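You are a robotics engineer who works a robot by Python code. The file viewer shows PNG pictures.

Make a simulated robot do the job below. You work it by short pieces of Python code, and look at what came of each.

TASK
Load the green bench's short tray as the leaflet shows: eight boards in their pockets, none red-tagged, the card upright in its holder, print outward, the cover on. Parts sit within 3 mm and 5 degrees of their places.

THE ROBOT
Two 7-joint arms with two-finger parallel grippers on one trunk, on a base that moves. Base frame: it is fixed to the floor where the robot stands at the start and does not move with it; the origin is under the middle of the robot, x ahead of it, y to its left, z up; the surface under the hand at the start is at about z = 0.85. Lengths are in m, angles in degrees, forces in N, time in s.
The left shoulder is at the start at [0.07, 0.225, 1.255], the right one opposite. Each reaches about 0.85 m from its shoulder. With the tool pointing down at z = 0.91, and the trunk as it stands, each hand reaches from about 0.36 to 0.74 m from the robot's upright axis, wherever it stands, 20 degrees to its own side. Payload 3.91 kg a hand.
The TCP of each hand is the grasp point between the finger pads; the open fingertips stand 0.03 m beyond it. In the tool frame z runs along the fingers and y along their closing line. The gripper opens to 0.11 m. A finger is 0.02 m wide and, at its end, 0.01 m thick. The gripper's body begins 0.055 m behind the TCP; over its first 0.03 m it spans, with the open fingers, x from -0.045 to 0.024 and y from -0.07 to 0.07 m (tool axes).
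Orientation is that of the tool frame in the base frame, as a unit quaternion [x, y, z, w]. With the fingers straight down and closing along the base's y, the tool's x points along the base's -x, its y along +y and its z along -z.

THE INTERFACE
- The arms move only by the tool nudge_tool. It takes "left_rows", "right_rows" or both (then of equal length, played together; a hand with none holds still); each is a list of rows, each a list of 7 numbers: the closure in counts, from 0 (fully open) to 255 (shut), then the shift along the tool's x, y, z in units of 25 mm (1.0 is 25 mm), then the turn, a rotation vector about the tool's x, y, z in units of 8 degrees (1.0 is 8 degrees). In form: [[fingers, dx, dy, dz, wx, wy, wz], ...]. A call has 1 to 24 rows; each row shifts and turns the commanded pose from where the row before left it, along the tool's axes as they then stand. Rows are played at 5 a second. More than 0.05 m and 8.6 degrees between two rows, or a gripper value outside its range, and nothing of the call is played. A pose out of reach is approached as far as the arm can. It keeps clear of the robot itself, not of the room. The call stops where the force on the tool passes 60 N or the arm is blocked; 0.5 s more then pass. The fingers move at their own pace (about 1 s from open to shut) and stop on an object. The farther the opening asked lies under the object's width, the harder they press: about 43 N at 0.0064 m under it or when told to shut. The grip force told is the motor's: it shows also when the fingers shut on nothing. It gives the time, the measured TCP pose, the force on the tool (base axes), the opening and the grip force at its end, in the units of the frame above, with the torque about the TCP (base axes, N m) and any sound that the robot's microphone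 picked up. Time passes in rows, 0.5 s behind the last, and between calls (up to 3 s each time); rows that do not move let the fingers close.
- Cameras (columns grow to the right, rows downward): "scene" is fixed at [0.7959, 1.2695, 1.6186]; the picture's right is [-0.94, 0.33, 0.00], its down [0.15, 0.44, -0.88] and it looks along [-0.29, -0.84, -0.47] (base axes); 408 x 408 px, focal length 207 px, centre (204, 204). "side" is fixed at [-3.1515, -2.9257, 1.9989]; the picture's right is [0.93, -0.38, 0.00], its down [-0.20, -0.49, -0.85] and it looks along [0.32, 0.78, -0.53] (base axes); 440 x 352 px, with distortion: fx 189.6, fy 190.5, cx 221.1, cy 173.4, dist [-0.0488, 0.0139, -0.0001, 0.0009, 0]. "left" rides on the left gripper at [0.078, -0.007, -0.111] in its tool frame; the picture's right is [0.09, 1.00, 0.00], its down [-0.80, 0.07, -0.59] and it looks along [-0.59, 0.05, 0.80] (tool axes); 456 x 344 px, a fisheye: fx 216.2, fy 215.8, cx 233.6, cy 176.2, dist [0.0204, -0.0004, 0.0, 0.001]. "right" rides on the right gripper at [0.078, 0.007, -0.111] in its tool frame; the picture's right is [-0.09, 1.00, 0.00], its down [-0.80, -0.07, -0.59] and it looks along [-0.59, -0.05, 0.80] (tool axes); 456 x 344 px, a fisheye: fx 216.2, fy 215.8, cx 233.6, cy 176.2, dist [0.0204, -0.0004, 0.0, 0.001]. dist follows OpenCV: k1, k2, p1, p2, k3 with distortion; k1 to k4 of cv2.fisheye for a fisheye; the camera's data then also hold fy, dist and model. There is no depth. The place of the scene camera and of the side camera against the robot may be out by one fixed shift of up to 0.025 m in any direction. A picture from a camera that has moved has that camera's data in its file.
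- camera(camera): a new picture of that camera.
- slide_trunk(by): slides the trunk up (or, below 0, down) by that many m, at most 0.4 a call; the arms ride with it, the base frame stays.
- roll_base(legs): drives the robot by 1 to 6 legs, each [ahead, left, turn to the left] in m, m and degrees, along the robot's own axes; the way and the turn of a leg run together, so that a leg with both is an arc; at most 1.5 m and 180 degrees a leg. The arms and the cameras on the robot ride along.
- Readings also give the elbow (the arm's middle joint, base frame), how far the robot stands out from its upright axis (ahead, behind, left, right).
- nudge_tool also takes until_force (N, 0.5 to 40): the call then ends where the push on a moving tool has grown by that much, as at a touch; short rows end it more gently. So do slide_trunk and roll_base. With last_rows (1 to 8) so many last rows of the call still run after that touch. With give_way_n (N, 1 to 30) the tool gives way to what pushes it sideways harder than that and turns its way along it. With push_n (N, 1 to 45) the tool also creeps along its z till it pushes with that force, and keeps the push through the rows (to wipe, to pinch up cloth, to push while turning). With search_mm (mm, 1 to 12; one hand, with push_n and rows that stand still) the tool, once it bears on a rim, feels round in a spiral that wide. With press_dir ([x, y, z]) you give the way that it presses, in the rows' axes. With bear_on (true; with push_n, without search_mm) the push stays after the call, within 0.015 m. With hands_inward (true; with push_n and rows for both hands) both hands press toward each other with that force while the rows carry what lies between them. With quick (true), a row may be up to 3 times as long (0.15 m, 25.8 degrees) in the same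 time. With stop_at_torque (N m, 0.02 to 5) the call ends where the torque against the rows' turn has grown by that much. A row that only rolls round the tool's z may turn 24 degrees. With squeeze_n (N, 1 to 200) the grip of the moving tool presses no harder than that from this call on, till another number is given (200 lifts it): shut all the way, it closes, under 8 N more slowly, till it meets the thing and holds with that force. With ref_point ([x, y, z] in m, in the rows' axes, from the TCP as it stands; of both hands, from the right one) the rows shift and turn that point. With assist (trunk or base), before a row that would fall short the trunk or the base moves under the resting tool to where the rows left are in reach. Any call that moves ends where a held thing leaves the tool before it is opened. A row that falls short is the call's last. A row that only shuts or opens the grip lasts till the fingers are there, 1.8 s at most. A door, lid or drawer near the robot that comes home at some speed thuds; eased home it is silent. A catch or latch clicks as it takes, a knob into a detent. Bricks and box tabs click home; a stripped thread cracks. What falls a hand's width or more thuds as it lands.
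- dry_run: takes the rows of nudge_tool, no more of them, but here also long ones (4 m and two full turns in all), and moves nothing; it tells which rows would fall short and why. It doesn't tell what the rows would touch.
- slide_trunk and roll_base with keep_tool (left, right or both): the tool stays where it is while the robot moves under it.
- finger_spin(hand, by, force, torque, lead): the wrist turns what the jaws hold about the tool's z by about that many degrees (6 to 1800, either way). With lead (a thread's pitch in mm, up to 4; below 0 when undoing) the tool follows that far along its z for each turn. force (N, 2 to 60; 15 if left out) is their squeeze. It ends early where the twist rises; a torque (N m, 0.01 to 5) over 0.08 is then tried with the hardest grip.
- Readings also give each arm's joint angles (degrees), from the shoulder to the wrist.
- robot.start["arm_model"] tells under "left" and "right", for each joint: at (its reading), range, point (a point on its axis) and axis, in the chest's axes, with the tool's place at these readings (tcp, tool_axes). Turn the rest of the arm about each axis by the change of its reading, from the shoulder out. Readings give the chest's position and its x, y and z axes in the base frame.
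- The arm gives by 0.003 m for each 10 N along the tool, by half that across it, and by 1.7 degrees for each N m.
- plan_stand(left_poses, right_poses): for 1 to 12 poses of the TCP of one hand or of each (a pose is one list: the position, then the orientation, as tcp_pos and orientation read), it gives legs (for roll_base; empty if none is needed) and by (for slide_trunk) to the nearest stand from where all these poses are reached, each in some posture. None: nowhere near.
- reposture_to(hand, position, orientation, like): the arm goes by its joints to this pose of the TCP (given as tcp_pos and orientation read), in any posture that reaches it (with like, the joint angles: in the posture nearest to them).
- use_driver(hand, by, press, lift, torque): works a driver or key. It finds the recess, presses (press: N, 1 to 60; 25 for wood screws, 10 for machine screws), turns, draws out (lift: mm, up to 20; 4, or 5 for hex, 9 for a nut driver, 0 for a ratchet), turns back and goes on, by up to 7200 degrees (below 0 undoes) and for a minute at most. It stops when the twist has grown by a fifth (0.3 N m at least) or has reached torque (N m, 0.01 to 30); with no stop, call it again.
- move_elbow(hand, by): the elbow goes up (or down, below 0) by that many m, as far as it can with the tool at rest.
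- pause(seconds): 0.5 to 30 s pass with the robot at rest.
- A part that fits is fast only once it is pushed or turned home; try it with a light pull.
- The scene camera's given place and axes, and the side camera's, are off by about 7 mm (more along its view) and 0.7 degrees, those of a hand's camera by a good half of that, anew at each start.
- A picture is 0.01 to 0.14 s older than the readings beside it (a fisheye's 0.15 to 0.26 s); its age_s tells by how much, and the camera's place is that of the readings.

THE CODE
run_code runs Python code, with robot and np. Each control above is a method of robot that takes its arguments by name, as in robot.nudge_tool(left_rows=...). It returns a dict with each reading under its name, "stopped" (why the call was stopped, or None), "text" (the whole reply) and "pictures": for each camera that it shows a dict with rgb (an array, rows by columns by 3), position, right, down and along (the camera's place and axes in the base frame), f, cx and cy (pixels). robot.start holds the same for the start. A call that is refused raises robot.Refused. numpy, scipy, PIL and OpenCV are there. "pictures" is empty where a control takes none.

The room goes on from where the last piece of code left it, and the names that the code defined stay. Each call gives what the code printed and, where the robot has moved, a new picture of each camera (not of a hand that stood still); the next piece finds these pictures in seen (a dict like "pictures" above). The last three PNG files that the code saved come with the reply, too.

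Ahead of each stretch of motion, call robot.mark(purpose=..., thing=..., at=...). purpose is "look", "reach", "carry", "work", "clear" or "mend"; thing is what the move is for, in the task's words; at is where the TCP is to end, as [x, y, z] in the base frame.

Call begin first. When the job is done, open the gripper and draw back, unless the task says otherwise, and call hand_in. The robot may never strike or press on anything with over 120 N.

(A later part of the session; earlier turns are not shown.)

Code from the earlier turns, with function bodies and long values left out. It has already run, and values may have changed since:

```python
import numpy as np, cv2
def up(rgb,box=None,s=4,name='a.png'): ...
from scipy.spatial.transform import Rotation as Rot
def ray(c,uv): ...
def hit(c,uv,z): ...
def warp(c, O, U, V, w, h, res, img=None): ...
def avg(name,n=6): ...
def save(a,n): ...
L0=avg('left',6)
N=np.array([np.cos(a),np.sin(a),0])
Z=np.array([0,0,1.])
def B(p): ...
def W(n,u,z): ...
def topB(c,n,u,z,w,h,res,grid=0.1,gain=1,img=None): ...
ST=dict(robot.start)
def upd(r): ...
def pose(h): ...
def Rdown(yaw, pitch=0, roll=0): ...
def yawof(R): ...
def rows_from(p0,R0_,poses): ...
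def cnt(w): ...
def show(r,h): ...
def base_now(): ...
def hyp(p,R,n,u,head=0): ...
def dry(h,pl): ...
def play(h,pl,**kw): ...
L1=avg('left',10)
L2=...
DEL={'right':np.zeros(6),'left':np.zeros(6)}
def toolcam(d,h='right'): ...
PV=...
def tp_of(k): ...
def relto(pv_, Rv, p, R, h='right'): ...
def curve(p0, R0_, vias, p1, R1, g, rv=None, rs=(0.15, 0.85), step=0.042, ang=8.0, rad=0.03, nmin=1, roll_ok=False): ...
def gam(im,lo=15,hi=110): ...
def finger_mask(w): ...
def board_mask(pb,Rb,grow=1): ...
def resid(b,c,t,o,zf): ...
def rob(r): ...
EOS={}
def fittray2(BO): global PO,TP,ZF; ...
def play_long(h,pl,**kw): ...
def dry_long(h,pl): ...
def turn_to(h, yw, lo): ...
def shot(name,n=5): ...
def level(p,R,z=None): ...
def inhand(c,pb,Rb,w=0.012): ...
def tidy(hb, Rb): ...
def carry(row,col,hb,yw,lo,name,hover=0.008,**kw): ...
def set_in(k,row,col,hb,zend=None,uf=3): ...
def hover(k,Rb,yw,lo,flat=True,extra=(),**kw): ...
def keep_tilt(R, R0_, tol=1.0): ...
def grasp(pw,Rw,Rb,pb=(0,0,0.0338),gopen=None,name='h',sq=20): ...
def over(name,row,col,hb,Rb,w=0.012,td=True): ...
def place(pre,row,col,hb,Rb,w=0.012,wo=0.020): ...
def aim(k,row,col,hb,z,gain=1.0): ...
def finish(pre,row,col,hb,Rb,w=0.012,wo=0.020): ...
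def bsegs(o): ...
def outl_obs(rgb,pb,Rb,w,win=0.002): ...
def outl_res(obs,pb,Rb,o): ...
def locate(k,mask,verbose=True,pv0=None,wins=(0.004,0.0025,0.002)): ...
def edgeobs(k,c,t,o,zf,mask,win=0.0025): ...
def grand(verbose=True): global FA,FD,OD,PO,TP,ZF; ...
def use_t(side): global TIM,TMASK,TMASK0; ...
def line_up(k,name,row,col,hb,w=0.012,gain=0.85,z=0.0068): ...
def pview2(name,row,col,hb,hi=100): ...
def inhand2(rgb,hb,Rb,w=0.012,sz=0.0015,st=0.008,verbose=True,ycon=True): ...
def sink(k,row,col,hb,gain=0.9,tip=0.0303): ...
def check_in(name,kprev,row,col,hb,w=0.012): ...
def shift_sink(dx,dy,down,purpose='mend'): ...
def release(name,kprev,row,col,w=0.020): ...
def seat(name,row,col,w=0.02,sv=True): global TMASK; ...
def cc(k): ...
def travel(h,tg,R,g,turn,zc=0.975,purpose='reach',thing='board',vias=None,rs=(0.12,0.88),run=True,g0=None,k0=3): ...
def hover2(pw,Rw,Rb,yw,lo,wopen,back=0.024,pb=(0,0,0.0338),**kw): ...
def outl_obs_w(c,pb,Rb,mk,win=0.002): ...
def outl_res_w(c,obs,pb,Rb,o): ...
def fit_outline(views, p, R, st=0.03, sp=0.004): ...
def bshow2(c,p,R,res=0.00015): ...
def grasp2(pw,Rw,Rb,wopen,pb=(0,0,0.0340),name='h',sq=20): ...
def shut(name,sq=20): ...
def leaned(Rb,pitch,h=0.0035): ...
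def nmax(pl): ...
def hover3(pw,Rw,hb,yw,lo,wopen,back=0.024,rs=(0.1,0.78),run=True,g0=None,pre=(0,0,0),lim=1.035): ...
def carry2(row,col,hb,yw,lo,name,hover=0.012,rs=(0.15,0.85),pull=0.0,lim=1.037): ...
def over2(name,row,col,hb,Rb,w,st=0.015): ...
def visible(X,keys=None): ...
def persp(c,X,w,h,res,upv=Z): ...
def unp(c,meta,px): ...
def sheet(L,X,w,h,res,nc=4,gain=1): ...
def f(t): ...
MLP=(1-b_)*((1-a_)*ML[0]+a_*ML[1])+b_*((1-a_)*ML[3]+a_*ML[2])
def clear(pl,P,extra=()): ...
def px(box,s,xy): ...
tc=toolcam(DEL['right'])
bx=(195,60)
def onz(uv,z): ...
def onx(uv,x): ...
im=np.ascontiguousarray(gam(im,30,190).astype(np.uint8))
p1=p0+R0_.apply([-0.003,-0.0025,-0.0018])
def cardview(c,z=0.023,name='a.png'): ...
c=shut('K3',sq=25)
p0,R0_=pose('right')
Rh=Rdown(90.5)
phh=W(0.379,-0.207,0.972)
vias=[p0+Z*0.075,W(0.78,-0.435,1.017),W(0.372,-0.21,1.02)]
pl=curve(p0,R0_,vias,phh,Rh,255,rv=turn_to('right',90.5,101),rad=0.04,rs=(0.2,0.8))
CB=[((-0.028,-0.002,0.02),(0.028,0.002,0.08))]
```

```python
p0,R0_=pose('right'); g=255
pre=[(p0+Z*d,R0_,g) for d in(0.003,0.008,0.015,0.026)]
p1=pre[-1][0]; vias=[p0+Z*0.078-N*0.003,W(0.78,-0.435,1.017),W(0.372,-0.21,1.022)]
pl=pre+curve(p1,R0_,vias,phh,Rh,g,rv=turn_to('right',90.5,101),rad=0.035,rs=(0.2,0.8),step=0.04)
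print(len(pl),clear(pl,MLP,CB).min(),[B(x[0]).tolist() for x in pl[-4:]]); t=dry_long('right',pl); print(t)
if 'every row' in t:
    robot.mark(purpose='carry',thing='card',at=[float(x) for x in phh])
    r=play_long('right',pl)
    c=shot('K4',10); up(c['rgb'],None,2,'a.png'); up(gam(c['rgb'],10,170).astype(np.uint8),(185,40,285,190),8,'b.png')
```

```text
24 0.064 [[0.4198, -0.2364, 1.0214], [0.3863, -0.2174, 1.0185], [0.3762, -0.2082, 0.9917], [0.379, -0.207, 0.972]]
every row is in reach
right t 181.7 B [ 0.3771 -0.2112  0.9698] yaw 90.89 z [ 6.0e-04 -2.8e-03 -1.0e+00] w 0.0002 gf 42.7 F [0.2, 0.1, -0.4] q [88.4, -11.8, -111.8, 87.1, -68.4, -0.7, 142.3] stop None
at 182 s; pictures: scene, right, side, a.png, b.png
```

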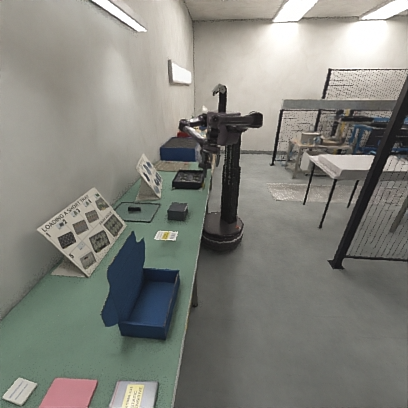

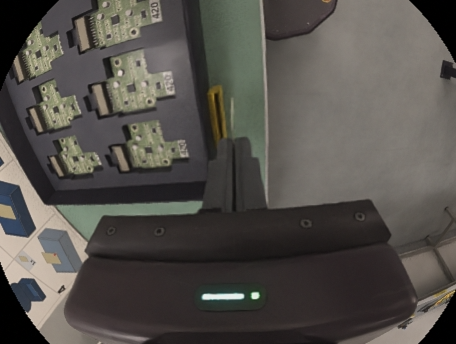

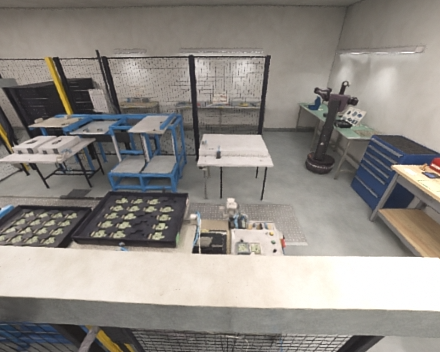

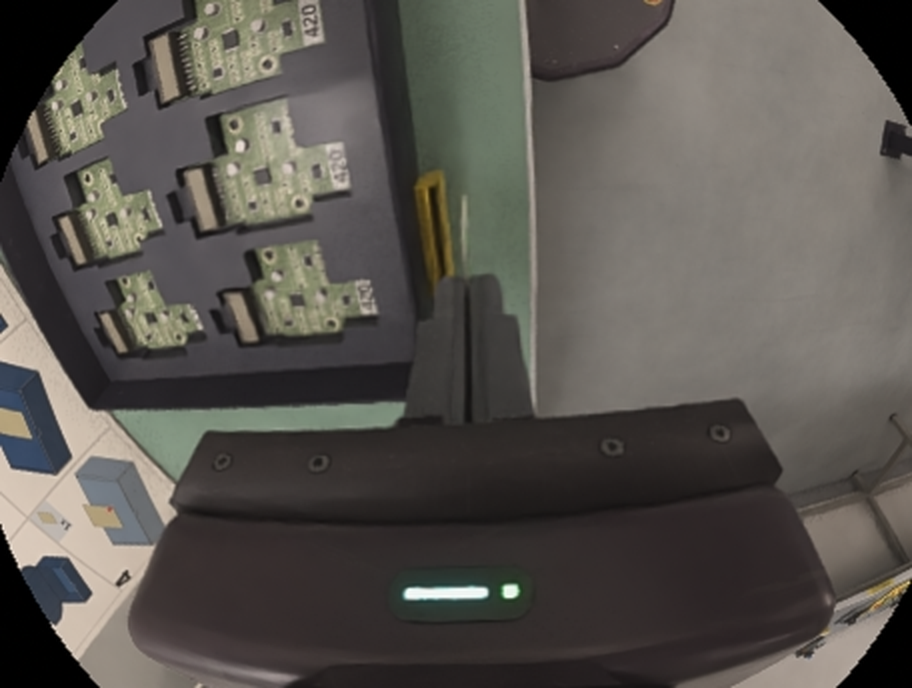

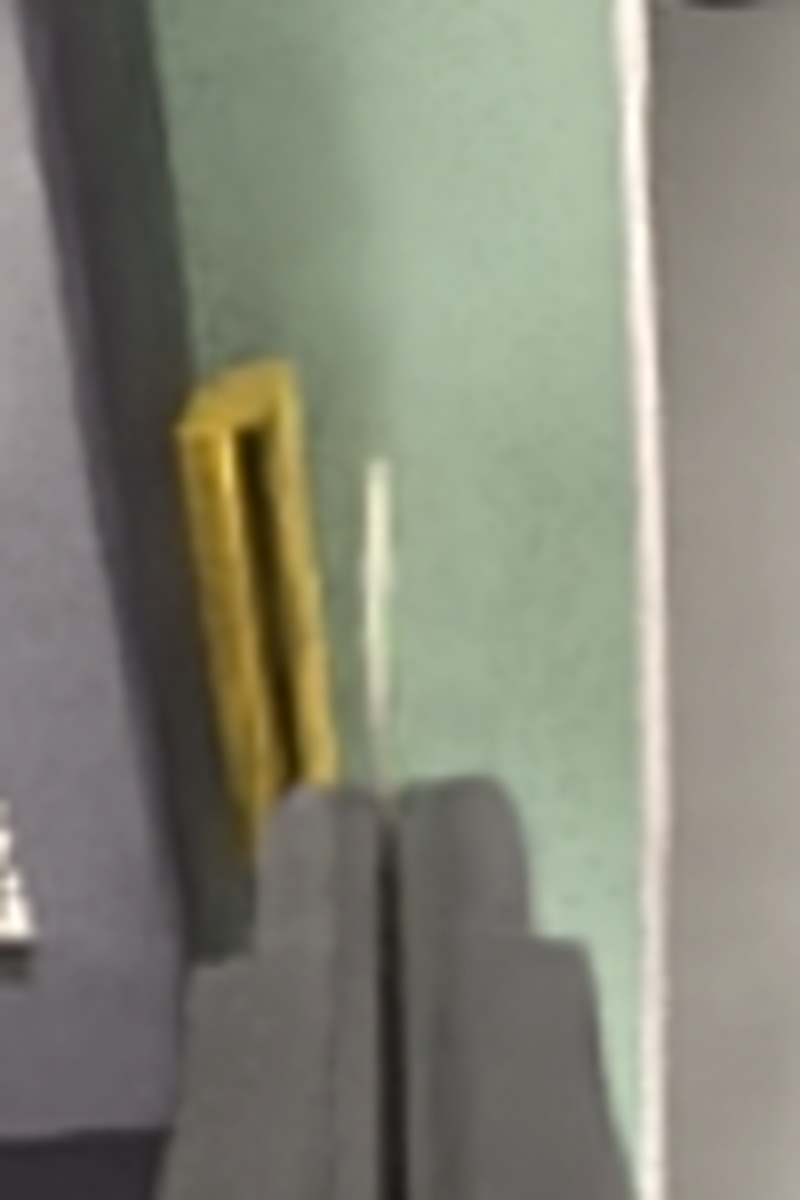

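```python
EOS['K4']=locate('K4',finger_mask(0.002),wins=(0.005,0.003,0.002)); c=cc('K4'); bx=(185,40)
tc=toolcam(DEL['right']); tc['rgb']=c['rgb']
for x in(0.026,0.027,0.028): print('card low corner',np.round(onx(px(bx,8,(377,457)),x)*1000,1))
pv_,Rv=tp_of('K4'); print('tool',B(pv_),yawof(Rv),B(Rv.as_matrix()[:,2]))
for z in(0.872,0.875,0.878):
    print(z,[(nm,B(hit(c,px(bx,8,xy),z))[:2].tolist()) for nm,xy in(('back near',(180,425)),('front near',(297,412)),('slot back',(233,433)),('slot front',(270,427)),('slot back far',(281,780)),('slot front far',(305,780)),('front far',(337,775)))])
print('front low corner',[B(hit(c,px(bx,8,(292,358)),z)).tolist() for z in(0.85,0.853,0.856)])
print('wall foot',[B(hit(c,px(bx,8,xy),0.85)).tolist() for xy in((153,10),(172,200),(192,380))])
ims=[]
for k in('K4','R0'):
    ims.append(topB(cc(k),0.39,-0.207,0.875,0.11,0.04,0.0001,grid=0.01,gain=1.7))
ims.append(topB(L0,0.39,-0.207,0.875,0.11,0.04,0.0001,grid=0.01,gain=1.7))
save(np.vstack(ims),'a.png')
```

```text
K4 edges 20 nx 10 shift [-0.4  0.1  0.6] [ 0.04 -0.04  0.03] sd [0.4 0.4 0.5] rms 0.47
card low corner [26.  -0.1 80.5]
card low corner [27.   0.  76.9]
card low corner [28.   0.2 73.3]
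tool [ 0.3751 -0.2105  0.9691] 90.9463647893192 [ 3.e-04 -7.e-04 -1.e+00]
0.872 [('back near', [0.3998, -0.2382]), ('front near', [0.3854, -0.2385]), ('slot back', [0.3934, -0.2365]), ('slot front', [0.3888, -0.2369]), ('slot back far', [0.3926, -0.1881]), ('slot front far', [0.3894, -0.1878]), ('front far', [0.385, -0.1882])]
0.875 [('back near', [0.3994, -0.239]), ('front near', [0.3852, -0.2392]), ('slot back', [0.3931, -0.2373]), ('slot front', [0.3886, -0.2376]), ('slot back far', [0.3923, -0.1896]), ('slot front far', [0.3891, -0.1893]), ('front far', [0.3848, -0.1897])]
0.878 [('back near', [0.399, -0.2397]), ('front near', [0.3849, -0.24]), ('slot back', [0.3928, -0.2381]), ('slot front', [0.3883, -0.2384]), ('slot back far', [0.3919, -0.191]), ('slot front far', [0.3888, -0.1908]), ('front far', [0.3846, -0.1912])]
front low corner [[0.3869, -0.2407, 0.85], [0.3867, -0.2413, 0.853], [0.3865, -0.242, 0.856]]
wall foot [[0.3999, -0.2892, 0.85], [0.4003, -0.2638, 0.85], [0.4006, -0.2389, 0.85]]
at 182 s; pictures: a.png
```

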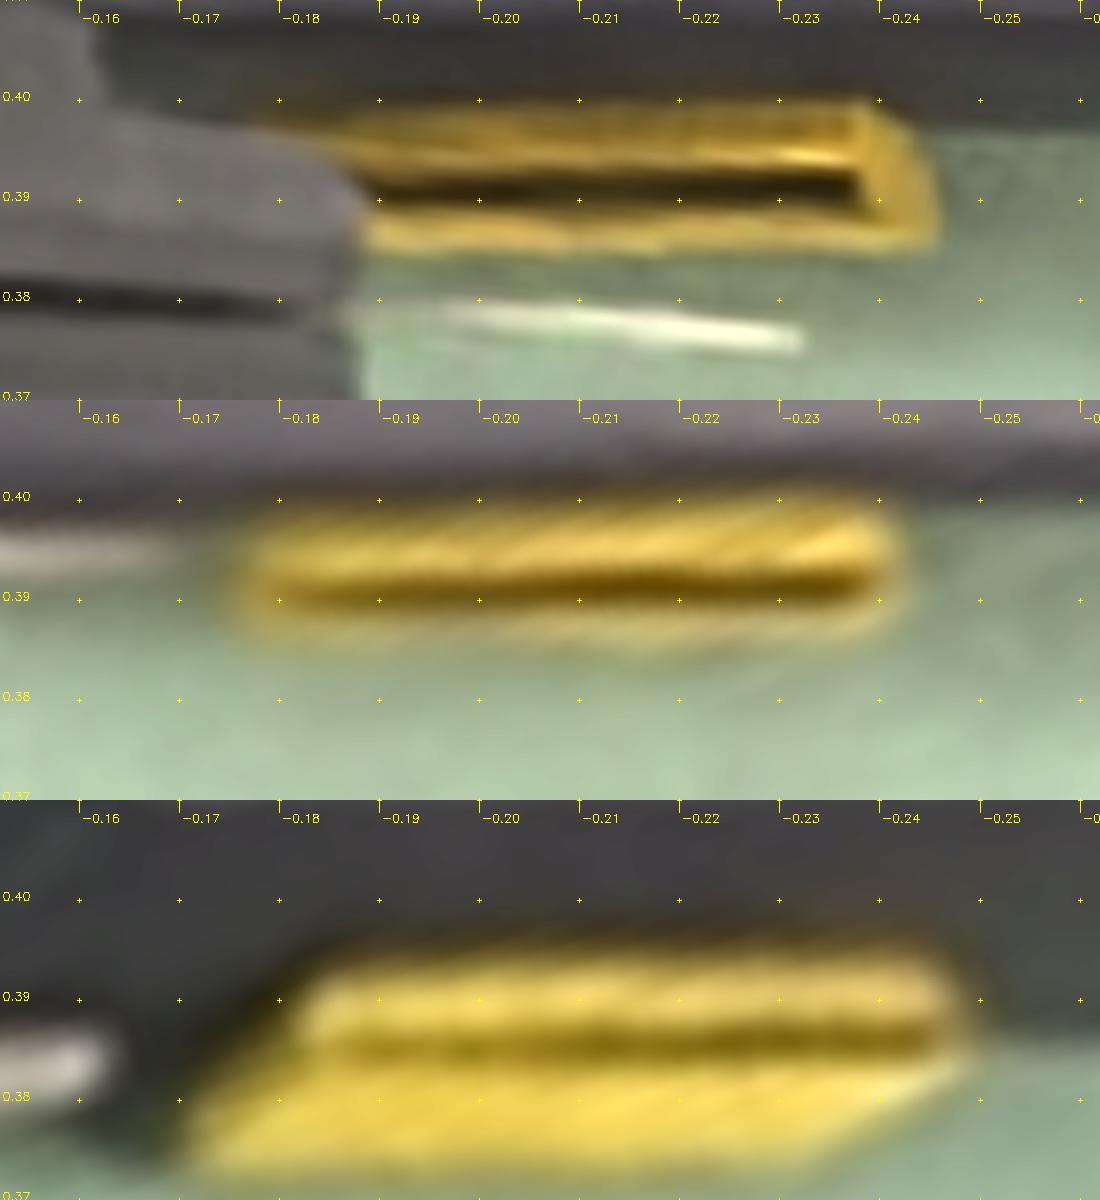

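```python
tg=W(0.3905,-0.2095,0.9625); p1,R1=relto(pv_,Rv,tg,Rv); p0,R0_=pose('right'); print(B(p1-p0))
robot.mark(purpose='carry',thing='card',at=[float(x) for x in p1])
r=play('right',[(p0+(p1-p0)*np.array(s_),R0_,255) for s_ in([.45,.45,.2],[.85,.85,.6],[1,1,1])],until_force=4)
def cardcheck(name,prev):
    shot(name,10); EOS[name]=locate(name,finger_mask(0.002),pv0=PV[prev].copy()); c=cc(name); pv_,Rv=tp_of(name)
    print('tool',B(pv_),round(yawof(Rv),2),'card low near corner',B(pv_+Rv.apply([0.0267,0,0.078])))
    im=topB(c,0.39,-0.215,0.877,0.07,0.04,0.00007,grid=0.01,gain=1.6)
    q=B(pv_+Rv.apply([0.0267,0,0.078])); cv2.drawMarker(im,(int((-0.215+0.035-q[1])/0.00007),int((0.41-q[0])/0.00007)),(255,0,0),0,14,1)
    save(im,'a.png'); up(gam(c['rgb'],10,170).astype(np.uint8),(205,70,265,160),12,'b.png'); return pv_,Rv
pv_,Rv=cardcheck('K4b','K4')
```

```text
[ 0.0154  0.0009 -0.0066]
right t 182.9 B [ 0.3912 -0.2097  0.9649] yaw 90.89 z [ 0.0017 -0.0011 -1.    ] w 0.0002 gf 42.8 F [0.6, -0.2, -1.2] q [88.2, -10.2, -112.6, 86.6, -67.5, -0.8, 140.2] stop None
K4b edges 22 nx 11 shift [-0.5  0.   0.2] [-0.09 -0.03  0.07] sd [0.3 0.3 0.5] rms 0.52
tool [ 0.3891 -0.2091  0.9631] 91.05 card low near corner [ 0.3896 -0.2357  0.8851]
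at 183 s; pictures: scene, right, side, a.png, b.png
```

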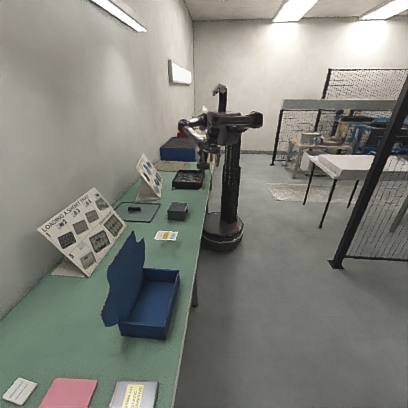

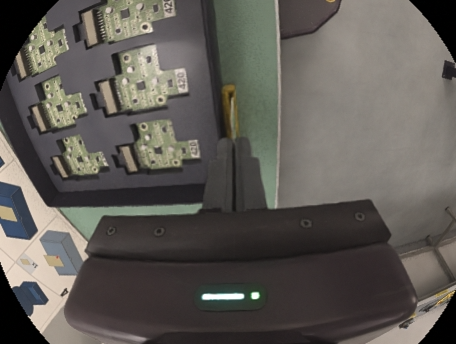

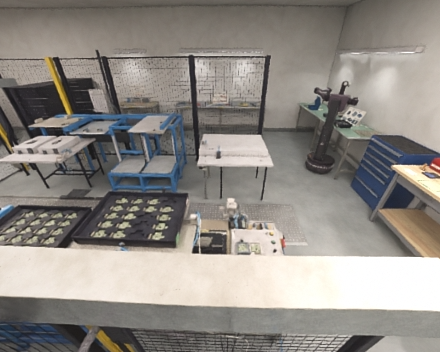

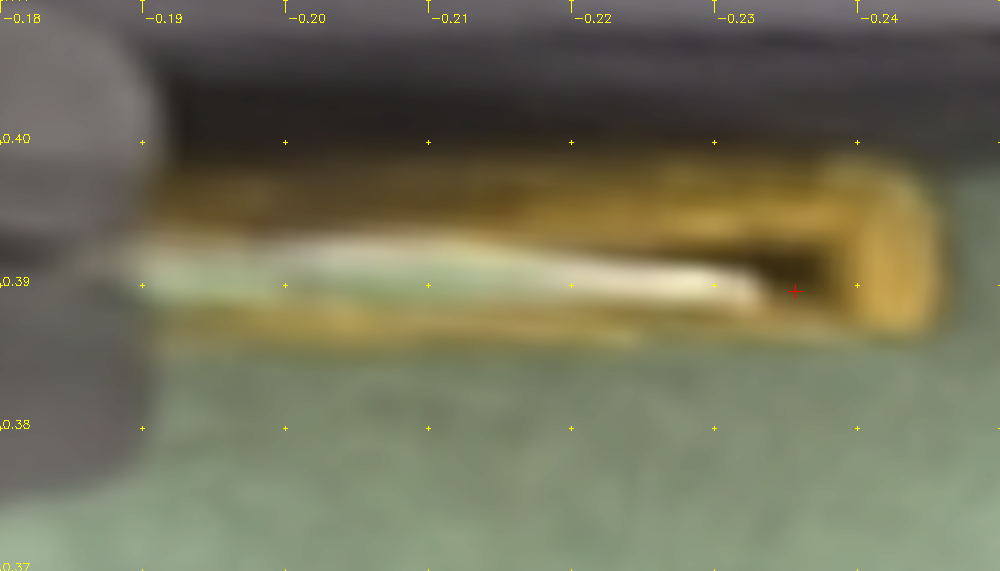

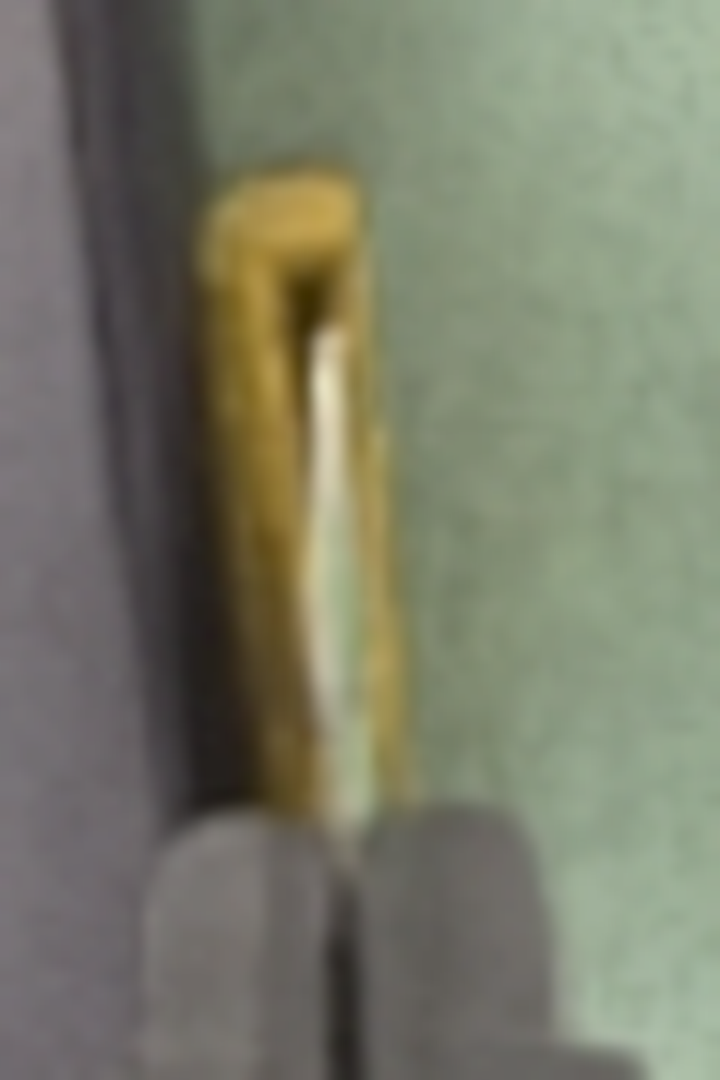

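```python
p0,R0_=pose('right'); R1=Rot.from_euler('z',-0.4,degrees=True)*R0_
p1=p0+W(0.0015,-0.0003,-0.001); p2=p1.copy(); p2[2]=p0[2]-(0.9631-0.9445)
n_=8; pl=[(p1,R1,255)]+[(p1+(p2-p1)*(i+1)/n_,R1,255) for i in range(n_)]
robot.mark(purpose='carry',thing='card',at=[float(x) for x in p2])
r=play('right',pl,until_force=3.5); print(r['right_moment'])
pv_,Rv=cardcheck('K5','K4b')
```

```text
right t 185.4 B [ 0.3923 -0.2095  0.9481] yaw 90.32 z [-5.0e-04 -4.4e-03 -1.0e+00] w 0.0002 gf 42.8 F [-0.7, -0.9, -1.6] q [86.1, -10.8, -114.1, 84.4, -66.4, -1.6, 139.3] stop stopped in row 9 (right hand): the force on the tool changed by as much as was asked; the commanded pose now lies on the row's line, as far along as the tool got
[-0.09, 0.06, 0.0]
K5 edges 23 nx 13 shift [-0.4  0.1 -0.2] [ 0.07 -0.04  0.02] sd [0.3 0.3 0.4] rms 0.43
tool [ 0.3909 -0.2095  0.9462] 90.5 card low near corner [ 0.3911 -0.2364  0.8683]
at 185 s; pictures: scene, right, side, a.png, b.png
```

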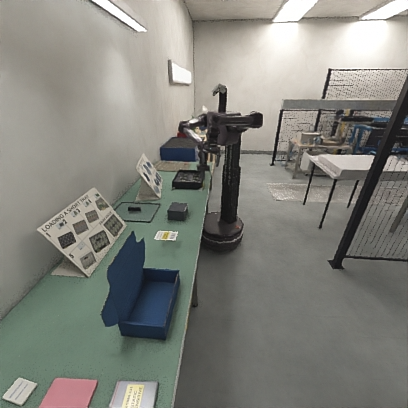

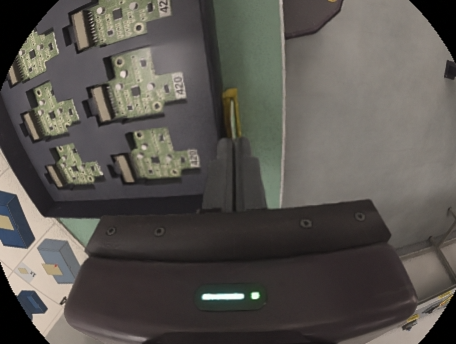

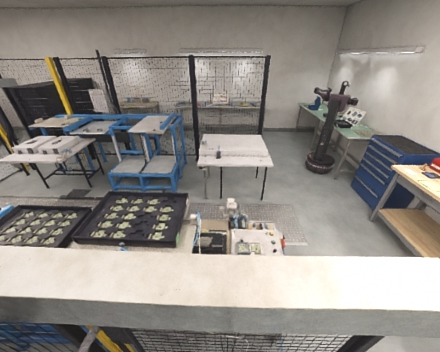

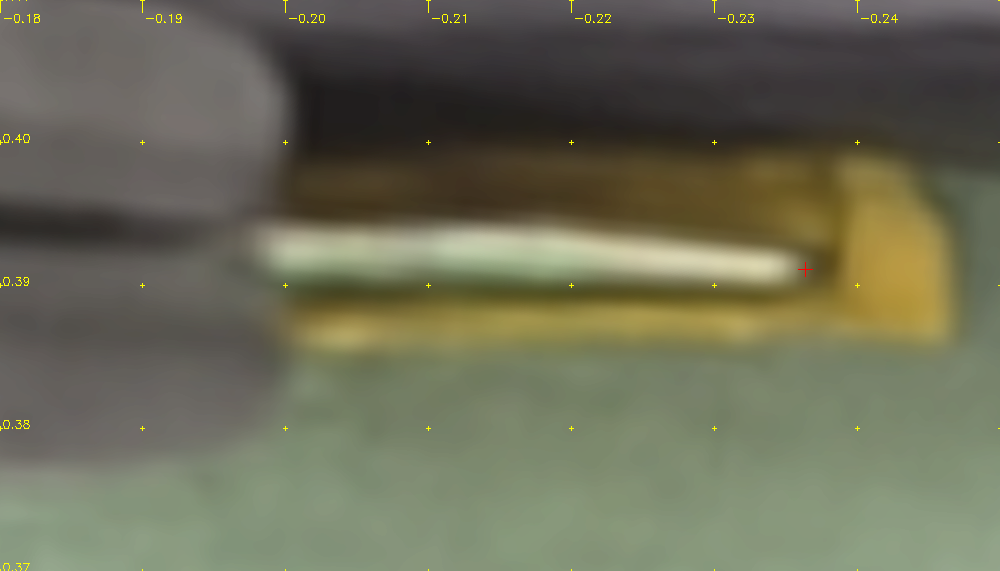

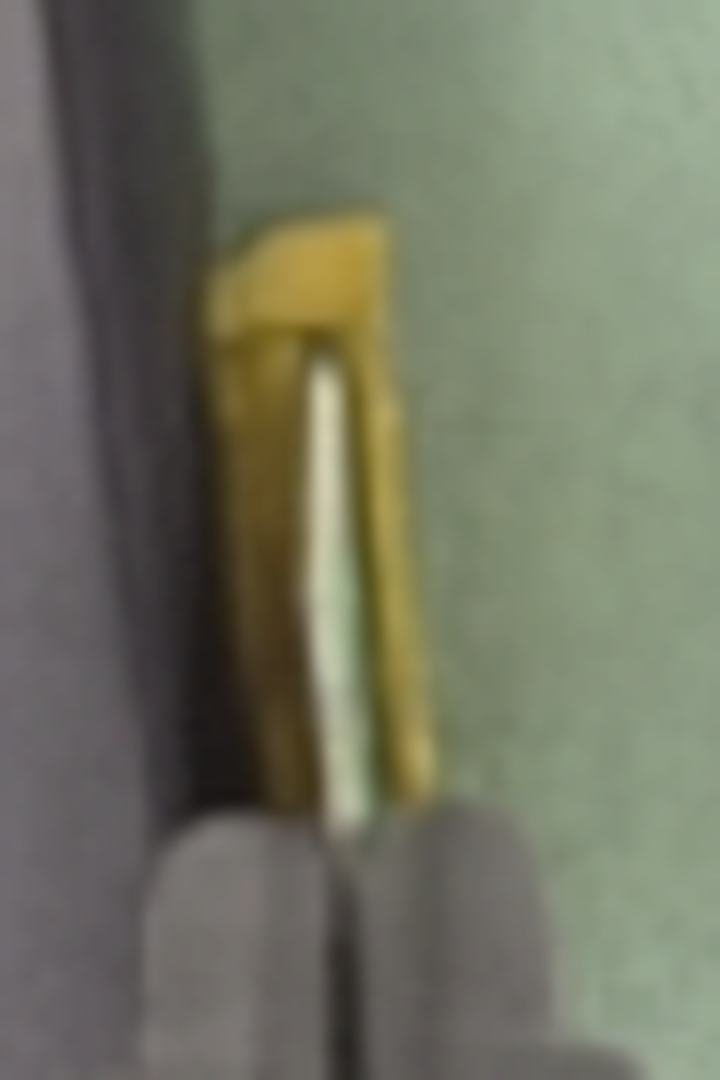

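```python
robot.mark(purpose='clear',thing='card',at=[float(x) for x in pose('right')[0]])
r=upd(robot.nudge_tool(right_rows=[[cnt(0.012),0,0,0,0,0,0]])); show(r,'right'); print([l for l in r['text'].split('\n') if 'sound' in l or 'heard' in l])
shot('K6',10); EOS['K6']=locate('K6',finger_mask(0.012),pv0=PV['K5'].copy()); c=cc('K6')
save(topB(c,0.39,-0.205,0.912,0.09,0.04,0.00008,grid=0.01,gain=1.6),'a.png'); up(gam(c['rgb'],10,170).astype(np.uint8),(205,80,265,200),9,'b.png')
```

```text
right t 186.2 B [ 0.3924 -0.2078  0.948 ] yaw 90.48 z [-0.0023  0.0038 -1.    ] w 0.0121 gf 0.2 F [0.3, 1.6, 2.1] q [86.1, -10.6, -114.1, 84.7, -66.1, -2.0, 139.3] stop None
[]
K6 edges 21 nx 11 shift [0.4 0.4 0.9] [-0.03 -0.   -0.05] sd [0.4 0.3 0.6] rms 0.55
at 186 s; pictures: scene, right, side, a.png, b.png
```

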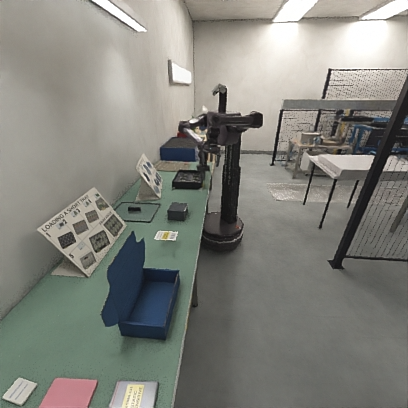

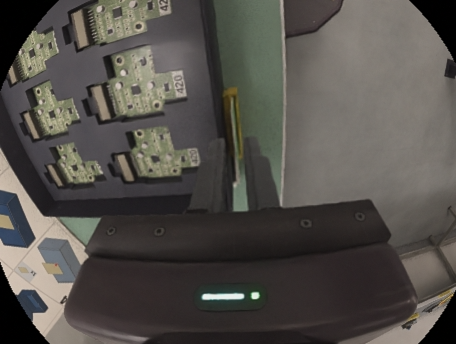

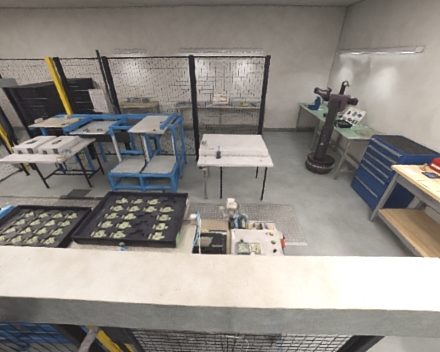

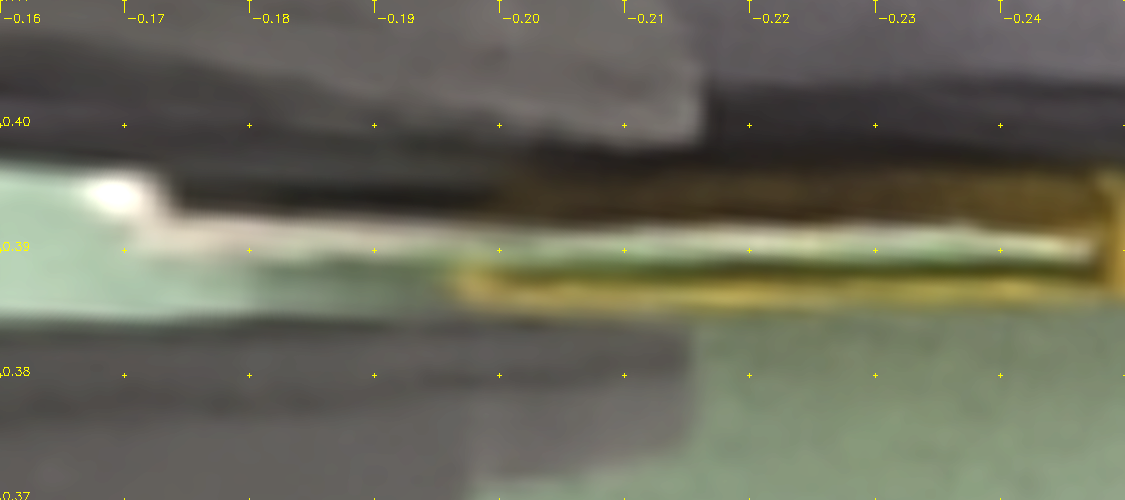

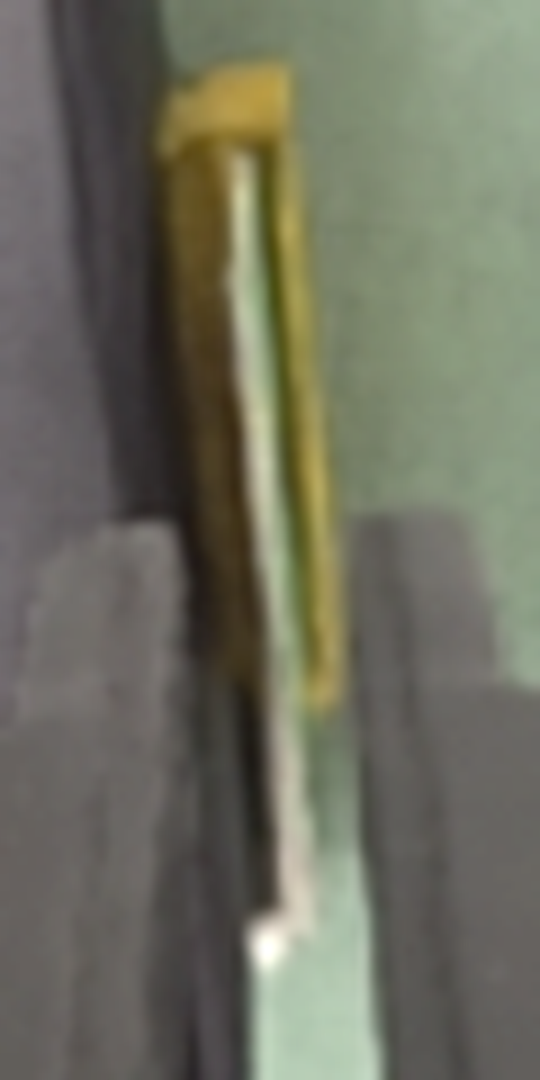

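```python
Sn=avg('scene',16); Ln=avg('left',8)
up(Sn['rgb'],(105,150,255,260),8,'a.png')
ims=[topB(c_,0.835,0.28,0.853,0.36,0.42,0.0007,grid=0.05) for c_ in(L1,L2,Sn)]
save(np.hstack(ims),'b.png')
im,_=persp(Ln,W(0.39,-0.207,0.89),0.13,0.11,0.00025); save(gam(im,0,170),'c.png')
print(ST['stands out'],ST['chest position'],ST['robot x, y, heading'],ST['trunk travel left (down, up)'],B(ST['left_tcp_pos']),ST['left_joint angles'],B(ST['left_elbow']),B(ST['right_elbow']))
print([ (j['range']) for j in robot.start['arm_model']['left']['joints']] if 'joints' in robot.start['arm_model']['left'] else robot.start['arm_model']['left'])
```

```text
[0.575, 0.265, 0.568, 0.286] [-0.0207, -0.5729, 1.357] [-0.0231, -0.5763, 19.8] [-0.852, 0.088] [0.311  0.0837 1.1778] [126.3, 65.3, -120.6, 100.9, -83.0, 7.0, -41.9] [ 0.0117 -0.0543  1.4318] [ 0.58   -0.395   1.3291]
{'at': [159.59, 10.37, -110.94, 116.54, -45.27, 57.0, -152.65], 'range': [[-66.0, 170.0], [-23.0, 147.0], [-147.0, 147.0], [2.0, 144.0], [-84.0, 84.0], [-115.0, 115.0], [-172.0, 172.0]], 'point': [[0.0671, 0.1572, 0.0001], [0.0671, 0.2272, 0.0], [0.0978, 0.2435, 0.083], [0.1772, 0.2633, 0.2774], [0.2437, 0.001, 0.1858], [0.2997, -0.028, 0.1452], [0.2999, -0.0281, 0.0902]], 'axis': [[0.0, -1.0, 0.0017], [-0.938, 0.0006, 0.3465], [-0.3409, -0.1816, -0.9224], [0.8538, 0.3508, -0.3846], [-0.4808, 0.2481, -0.841], [0.4591, 0.8884, -0.0004], [-0.0036, 0.0023, 1.0]], 'slides': [False, False, False, False, False, False, False], 'tcp': [0.3004, -0.0284, -0.0448], 'tool_axes': [[-1.0, -0.0003, -0.0036], [-0.0003, 1.0, -0.0023], [0.0036, -0.0023, -1.0]]}
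at 186 s; pictures: a.png, b.png, c.png
```

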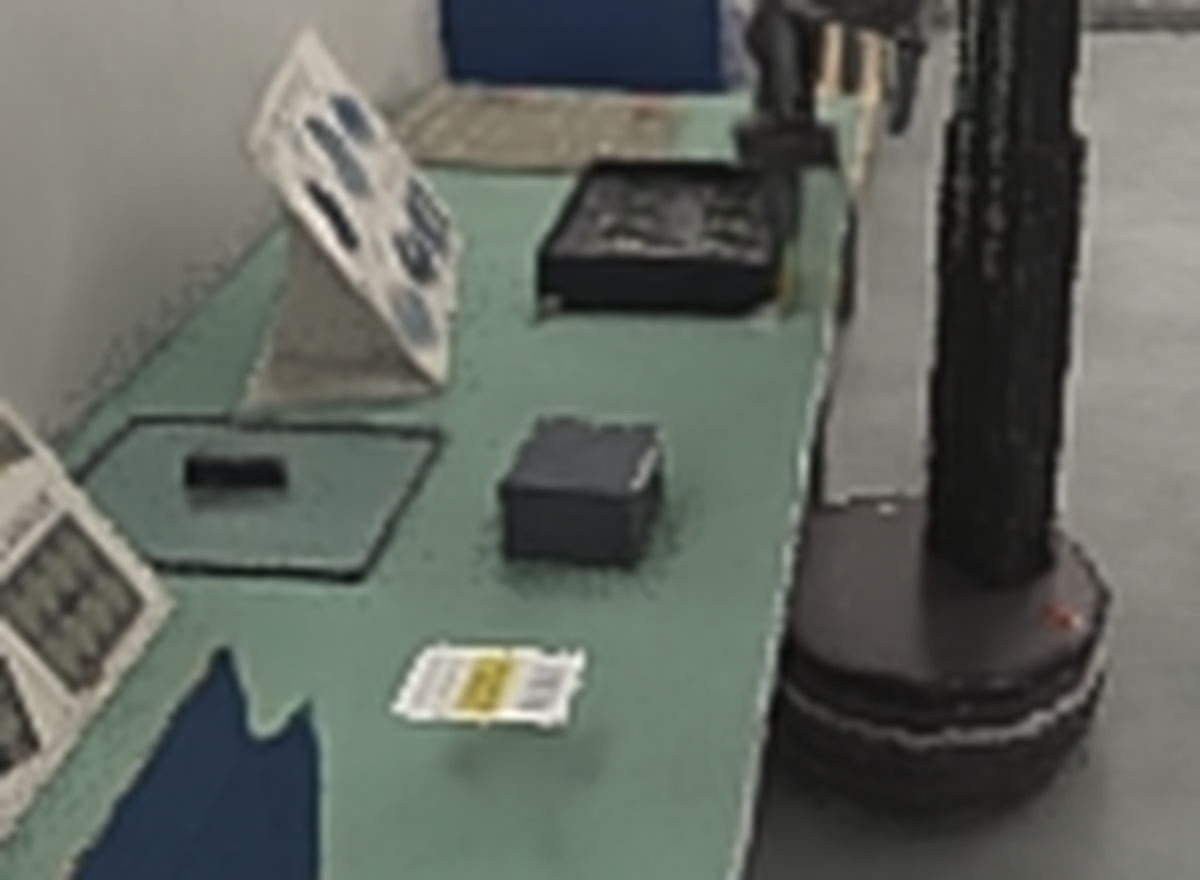

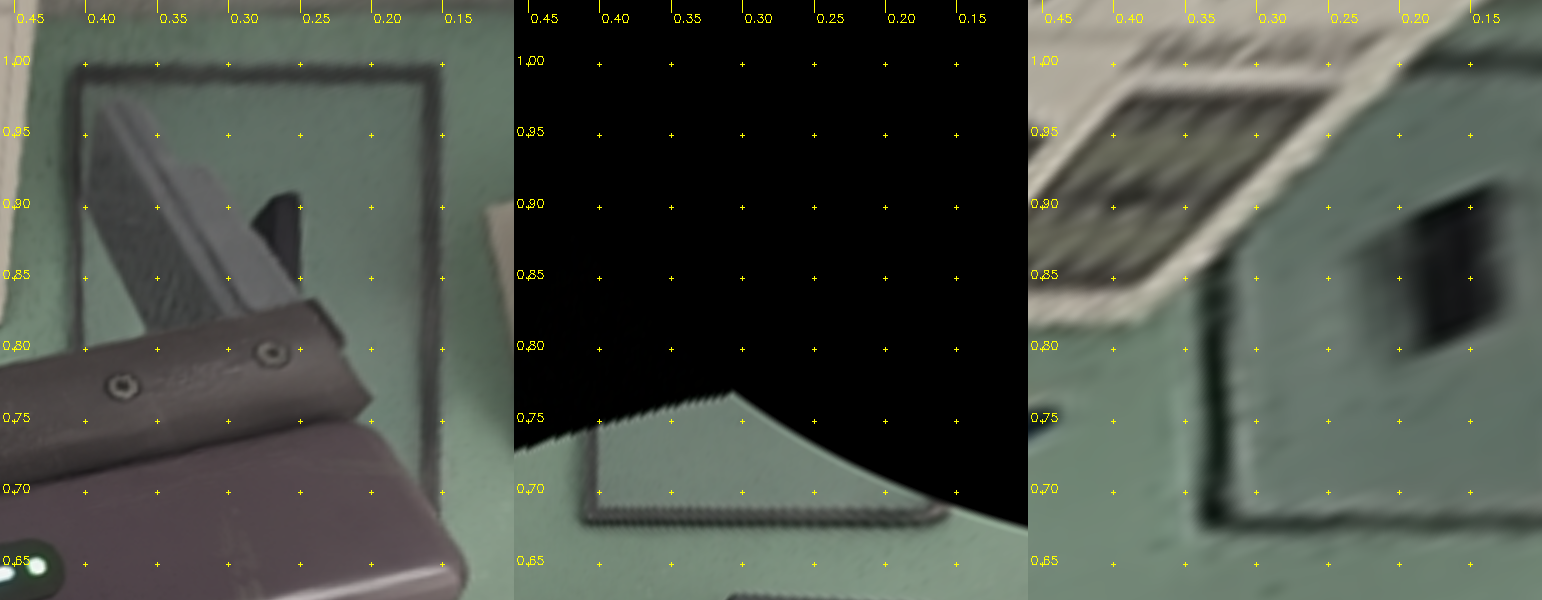

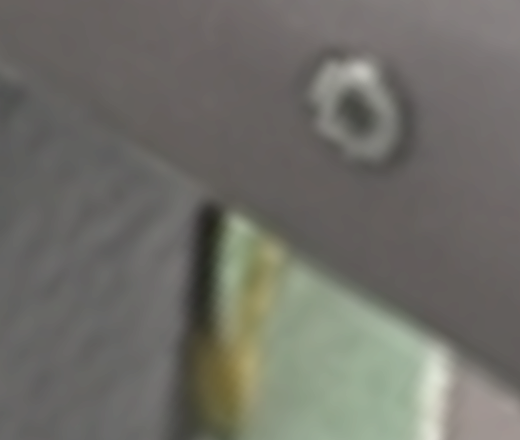

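```python
pl0,Rl0=pose('left')
def inv_hyp(p,R,n,u,head):
    bp,bR=base_now(); hR=Rot.from_euler('z',head-24.4,degrees=True); T=hR*bR.inv()
    return W(n,u,0)+T.apply(p-bp),T*R
for st in [(0.22,-0.10,0),(0.22,-0.10,-10),(0.22,-0.15,-15),(0.22,-0.05,-10),(0.22,-0.12,-20),(0.22,-0.05,-20),(0.22,0.0,0)]:
    ps,Rs=inv_hyp(pl0,Rl0,*st)
    for yp in(270,90):
        pg_=W(0.838,0.283,0.893); pp=W(0.527,-0.295,0.953)
        y0=yawof(Rs)%360
        a1=curve(ps,Rs,[pg_+Z*0.1],pg_,Rdown(180),0,rv=180-y0); a2=curve(pg_,Rdown(180),[pg_+Z*0.11,W(0.53,0.2,1.0),pp+Z*0.05],pp,Rdown(yp),0,rv=yp-180)
        pl=[a1[i] for i in np.round(np.linspace(0,len(a1)-1,7)).astype(int)]+[a2[i] for i in np.round(np.linspace(1,len(a2)-1,17)).astype(int)]
        pl=[(*hyp(p_,R_,*st),0) for p_,R_,_ in pl]
        print(st,yp,B(ps),round(y0),dry('left',pl)[:230])
```

```text
(0.22, -0.1, 0) 270 [0.7182 0.2775 1.1778] 195 left hand would fall short: row 16, 17, 18, 19, 20, 21, 22, 23, 24 (row 16: the arm would meet the other arm; short by 0.008 m and 1.0 degrees; no clear posture reaches the last pose from here; it does with the base 0.0 m ahead an
(0.22, -0.1, 0) 90 [0.7182 0.2775 1.1778] 195 left hand would fall short: row 16, 17, 18, 19, 20, 21, 22, 23, 24 (row 16: the arm would meet the other arm; short by 0.026 m and 4.0 degrees; no clear posture reaches the last pose from here; it does with the base 0.0 m ahead an
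(0.22, -0.1, -10) 270 [0.7762 0.1853 1.1778] 185 left hand would fall short: row 18, 19, 20, 21, 22, 23, 24 (row 18: the arm would meet the other arm; short by 0.061 m and 9.0 degrees; the last pose is in reach with the trunk moved by -0.5 m; with assist the robot looks for a pl
(0.22, -0.1, -10) 90 [0.7762 0.1853 1.1778] 185 left hand would fall short: row 17, 18, 19, 20, 21, 22, 23, 24 (row 17: the arm would meet the other arm; short by 0.019 m and 3.0 degrees; the last pose is in reach with the trunk moved by -0.5 m; with assist the robot looks for 
(0.22, -0.15, -15) 270 [0.799  0.0857 1.1778] 180 left hand would fall short: row 19, 20, 21, 22, 23, 24 (row 19: the arm would meet the other arm; short by 0.015 m and 2.0 degrees; the last pose is in reach with the trunk moved by 0.05 m; with assist the robot looks for a place 
(0.22, -0.15, -15) 90 [0.799  0.0857 1.1778] 180 left hand would fall short: row 18, 19, 20, 21, 22, 23, 24 (row 18: the arm would meet the other arm; short by 0.023 m and 4.0 degrees; another posture of the arm reaches the last pose; with assist the robot looks for a place from
(0.22, -0.05, -10) 270 [0.7762 0.2353 1.1778] 185 left hand would fall short: row 17, 18, 19, 20, 21, 22, 23, 24 (row 17: the arm would meet the other arm; short by 0.025 m and 5.0 degrees; no clear posture reaches the last pose from here; it does with the base 0.0 m ahead and -0
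(0.22, -0.05, -10) 90 [0.7762 0.2353 1.1778] 185 left hand would fall short: row 16, 17, 18, 19, 20, 21, 22, 23, 24 (row 16: the arm would meet the other arm; short by 0.022 m and 4.0 degrees; no clear posture reaches the last pose from here; it does with the base 0.071 m ahead 
(0.22, -0.12, -20) 270 [0.8173 0.0644 1.1778] 175 left hand would fall short: row 17, 18, 19, 20, 21, 22, 23, 24 (row 17: joint 3, 4, 5 at its end (1 is at the shoulder); short by 0.042 m and 7.0 degrees; the last pose is in reach with the trunk moved by -0.4 m; with assist the r
(0.22, -0.12, -20) 90 [0.8173 0.0644 1.1778] 175 left hand would fall short: row 17, 18, 19, 20, 21, 22, 23, 24 (row 17: joint 3, 4, 5 at its end (1 is at the shoulder); short by 0.042 m and 7.0 degrees; the last pose is in reach with the trunk moved by -0.05 m; with assist the 
(0.22, -0.05, -20) 270 [0.8173 0.1344 1.1778] 175 left hand would fall short: row 15, 18, 19, 20, 21, 22, 23, 24 (row 15: joint 3, 4 at its end (1 is at the shoulder); short by 0.01 m and 2.0 degrees; the last pose is in reach with the trunk moved by -0.5 m; with assist the robot
(0.22, -0.05, -20) 90 [0.8173 0.1344 1.1778] 175 left hand would fall short: row 15, 17, 18, 19, 20, 21, 22, 23, 24 (row 15: joint 3, 4 at its end (1 is at the shoulder); short by 0.01 m and 2.0 degrees; the last pose is in reach with the trunk moved by -0.5 m; with assist the r
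(0.22, 0.0, 0) 270 [0.7182 0.3775 1.1778] 195 left hand would fall short: row 14, 15, 16, 17, 18, 19, 20, 21, 22, 23, 24 (row 14: the arm would meet the other arm; short by 0.016 m and 3.0 degrees; no clear posture reaches the last pose from here; it does with the base 0.0 m 
(0.22, 0.0, 0) 90 [0.7182 0.3775 1.1778] 195 left hand would fall short: row 14, 15, 16, 17, 18, 19, 20, 21, 22, 23, 24 (row 14: the arm would meet the other arm; short by 0.019 m and 3.0 degrees; no clear posture reaches the last pose from here; it does with the base 0.0 m
at 186 s; pictures: scene, side
```

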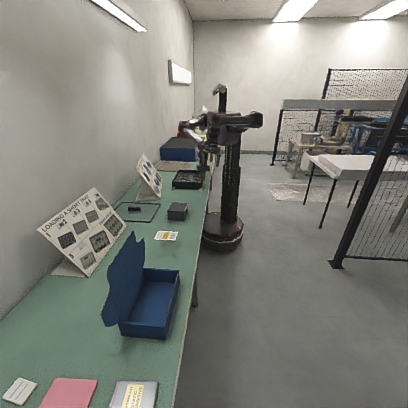

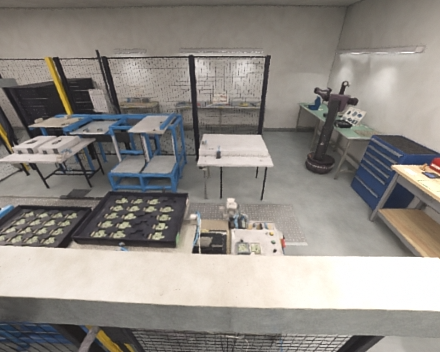

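```python
def cover_path(pg_,Rg,pp,Rp,tr,zc=0.992,rad_=0.195):
    K=W(0.775,0.095,zc); arc=[K+W(rad_*np.cos(a),rad_*np.sin(a),0) for a in np.radians([112,140,168])]
    up_=pg_.copy(); up_[2]=pg_[2]+0.075; arc[0][2]=zc-0.002; dn=pp.copy(); dn[2]=zc-0.005
    return curve(pg_,Rg,[up_-N*0.02]+arc+[dn],pp,Rp,255,rv=tr,rs=(0.17,0.62),rad=0.04)
def cov_pts(p,R,zb=0.043):
    a=np.linspace(-1,1,17); e=[(0.16*x,s_*0.13,zb) for x in a for s_ in(-1,1)]+[(s_*0.16,0.13*x,zb) for x in a for s_ in(-1,1)]
    return p+R.apply(np.array(e))
def dry2(plL,plR):
    return robot.dry_run(left_rows=rows_from(*pose('left'),plL),right_rows=rows_from(*pose('right'),plR))['text']
pg_=W(0.838,0.283,0.893); pp=W(0.527,-0.295,0.965)
a2=cover_path(pg_,Rdown(180),pp,Rdown(270),90)
CVB=[((-0.16,-0.13,0.025),(0.16,0.13,0.045))]
print(len(a2),clear(a2,MLP,CVB)); print([(B(x[0]).round(3).tolist(),round(yawof(x[1])%360)) for x in a2])
pr0,Rr0=pose('right')
for st in [(0.22,-0.10,0),(0.22,-0.15,0),(0.22,-0.2,0),(0.22,-0.10,-10),(0.22,-0.15,-10),(0.22,-0.2,-10),(0.22,-0.15,-20),(0.22,-0.2,-20)]:
    ps,Rs=inv_hyp(pl0,Rl0,*st); y0=yawof(Rs)%360
    a1=curve(ps,Rs,[pg_+Z*0.1],pg_,Rdown(180),0,rv=180-y0)
    pl=[a1[i] for i in np.round(np.linspace(0,len(a1)-1,7)).astype(int)]+[a2[i] for i in np.round(np.linspace(1,len(a2)-1,16)).astype(int)]+[(pp-Z*0.012,Rdown(270),0)]
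    pl=[(*hyp(p_,R_,*st),0) for p_,R_,_ in pl]
    pk,Rk=hyp(W(0.50,-0.51,1.06),Rdown(46+st[2],8),*st)
    b1=curve(pr0,Rr0,[pr0+Z*0.08],pk,Rk,0); b1=[b1[i] for i in np.round(np.linspace(0,len(b1)-1,7)).astype(int)]+[b1[-1]]*17
    print(st,B(ps),B(pk),dry2(pl,b1)[:260])
```

```text
24 [0.066 0.061 0.056 0.052 0.053 0.052 0.051 0.051 0.05  0.049 0.049 0.05
 0.051 0.054 0.061 0.07  0.075 0.081 0.092 0.103 0.114 0.125 0.131 0.124]
[([0.832, 0.283, 0.913], 180), ([0.822, 0.283, 0.946], 180), ([0.791, 0.281, 0.972], 180), ([0.75, 0.279, 0.981], 180), ([0.71, 0.273, 0.988], 186), ([0.678, 0.258, 0.99], 194), ([0.653, 0.24, 0.991], 202), ([0.633, 0.221, 0.992], 210), ([0.617, 0.2, 0.992], 218), ([0.605, 0.177, 0.992], 226), ([0.594, 0.154, 0.992], 234), ([0.586, 0.128, 0.992], 241), ([0.58, 0.101, 0.992], 249), ([0.576, 0.07, 0.991], 257), ([0.571, 0.033, 0.991], 265), ([0.565, -0.008, 0.99], 270), ([0.56, -0.049, 0.99], 270), ([0.554, -0.09, 0.989], 270), ([0.549, -0.131, 0.989], 270), ([0.543, -0.172, 0.988], 270), ([0.538, -0.213, 0.988], 270), ([0.532, -0.254, 0.988], 270), ([0.528, -0.288, 0.983], 270), ([0.527, -0.295, 0.965], 270)]
(0.22, -0.1, 0) [0.7182 0.2775 1.1778] [ 0.7036 -0.6331  1.06  ] left hand would fall short: row 22, 23, 24 (row 22: the arm would meet the robot's body; short by 0.018 m and 0.0 degrees; no clear posture reaches the last pose from here; it does with the base 0.0 m ahead and -0.1 to the left; it does with the tool turned by
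(0.22, -0.15, 0) [0.7182 0.2275 1.1778] [ 0.6687 -0.5973  1.06  ] left hand would fall short: row 7 (row 7: joint 3 at its end (1 is at the shoulder); short by 0.009 m and 0.0 degrees; the last pose is in reach with the trunk moved by -0.5 m; with assist the robot looks for a place from which the rows are in reach)
(0.22, -0.2, 0) [0.7182 0.1775 1.1778] [ 0.6339 -0.5614  1.06  ] left hand would fall short: row 6, 7, 8 (row 6: joint 3 at its end (1 is at the shoulder); short by 0.036 m and 1.0 degrees; another posture of the arm reaches the last pose; with assist the robot looks for a place from which the rows are in reach)
right hand 
(0.22, -0.1, -10) [0.7762 0.1853 1.1778] [ 0.7134 -0.5471  1.06  ] every row is in reach
(0.22, -0.15, -10) [0.7762 0.1353 1.1778] [ 0.6728 -0.5179  1.06  ] every row is in reach
(0.22, -0.2, -10) [0.7762 0.0853 1.1778] [ 0.6323 -0.4886  1.06  ] every row is in reach
(0.22, -0.15, -20) [0.8173 0.0344 1.1778] [ 0.663 -0.439  1.06 ] every row is in reach
(0.22, -0.2, -20) [ 0.8173 -0.0156  1.1778] [ 0.618  -0.4172  1.06  ] every row is in reach
at 186 s; pictures: scene, side
```

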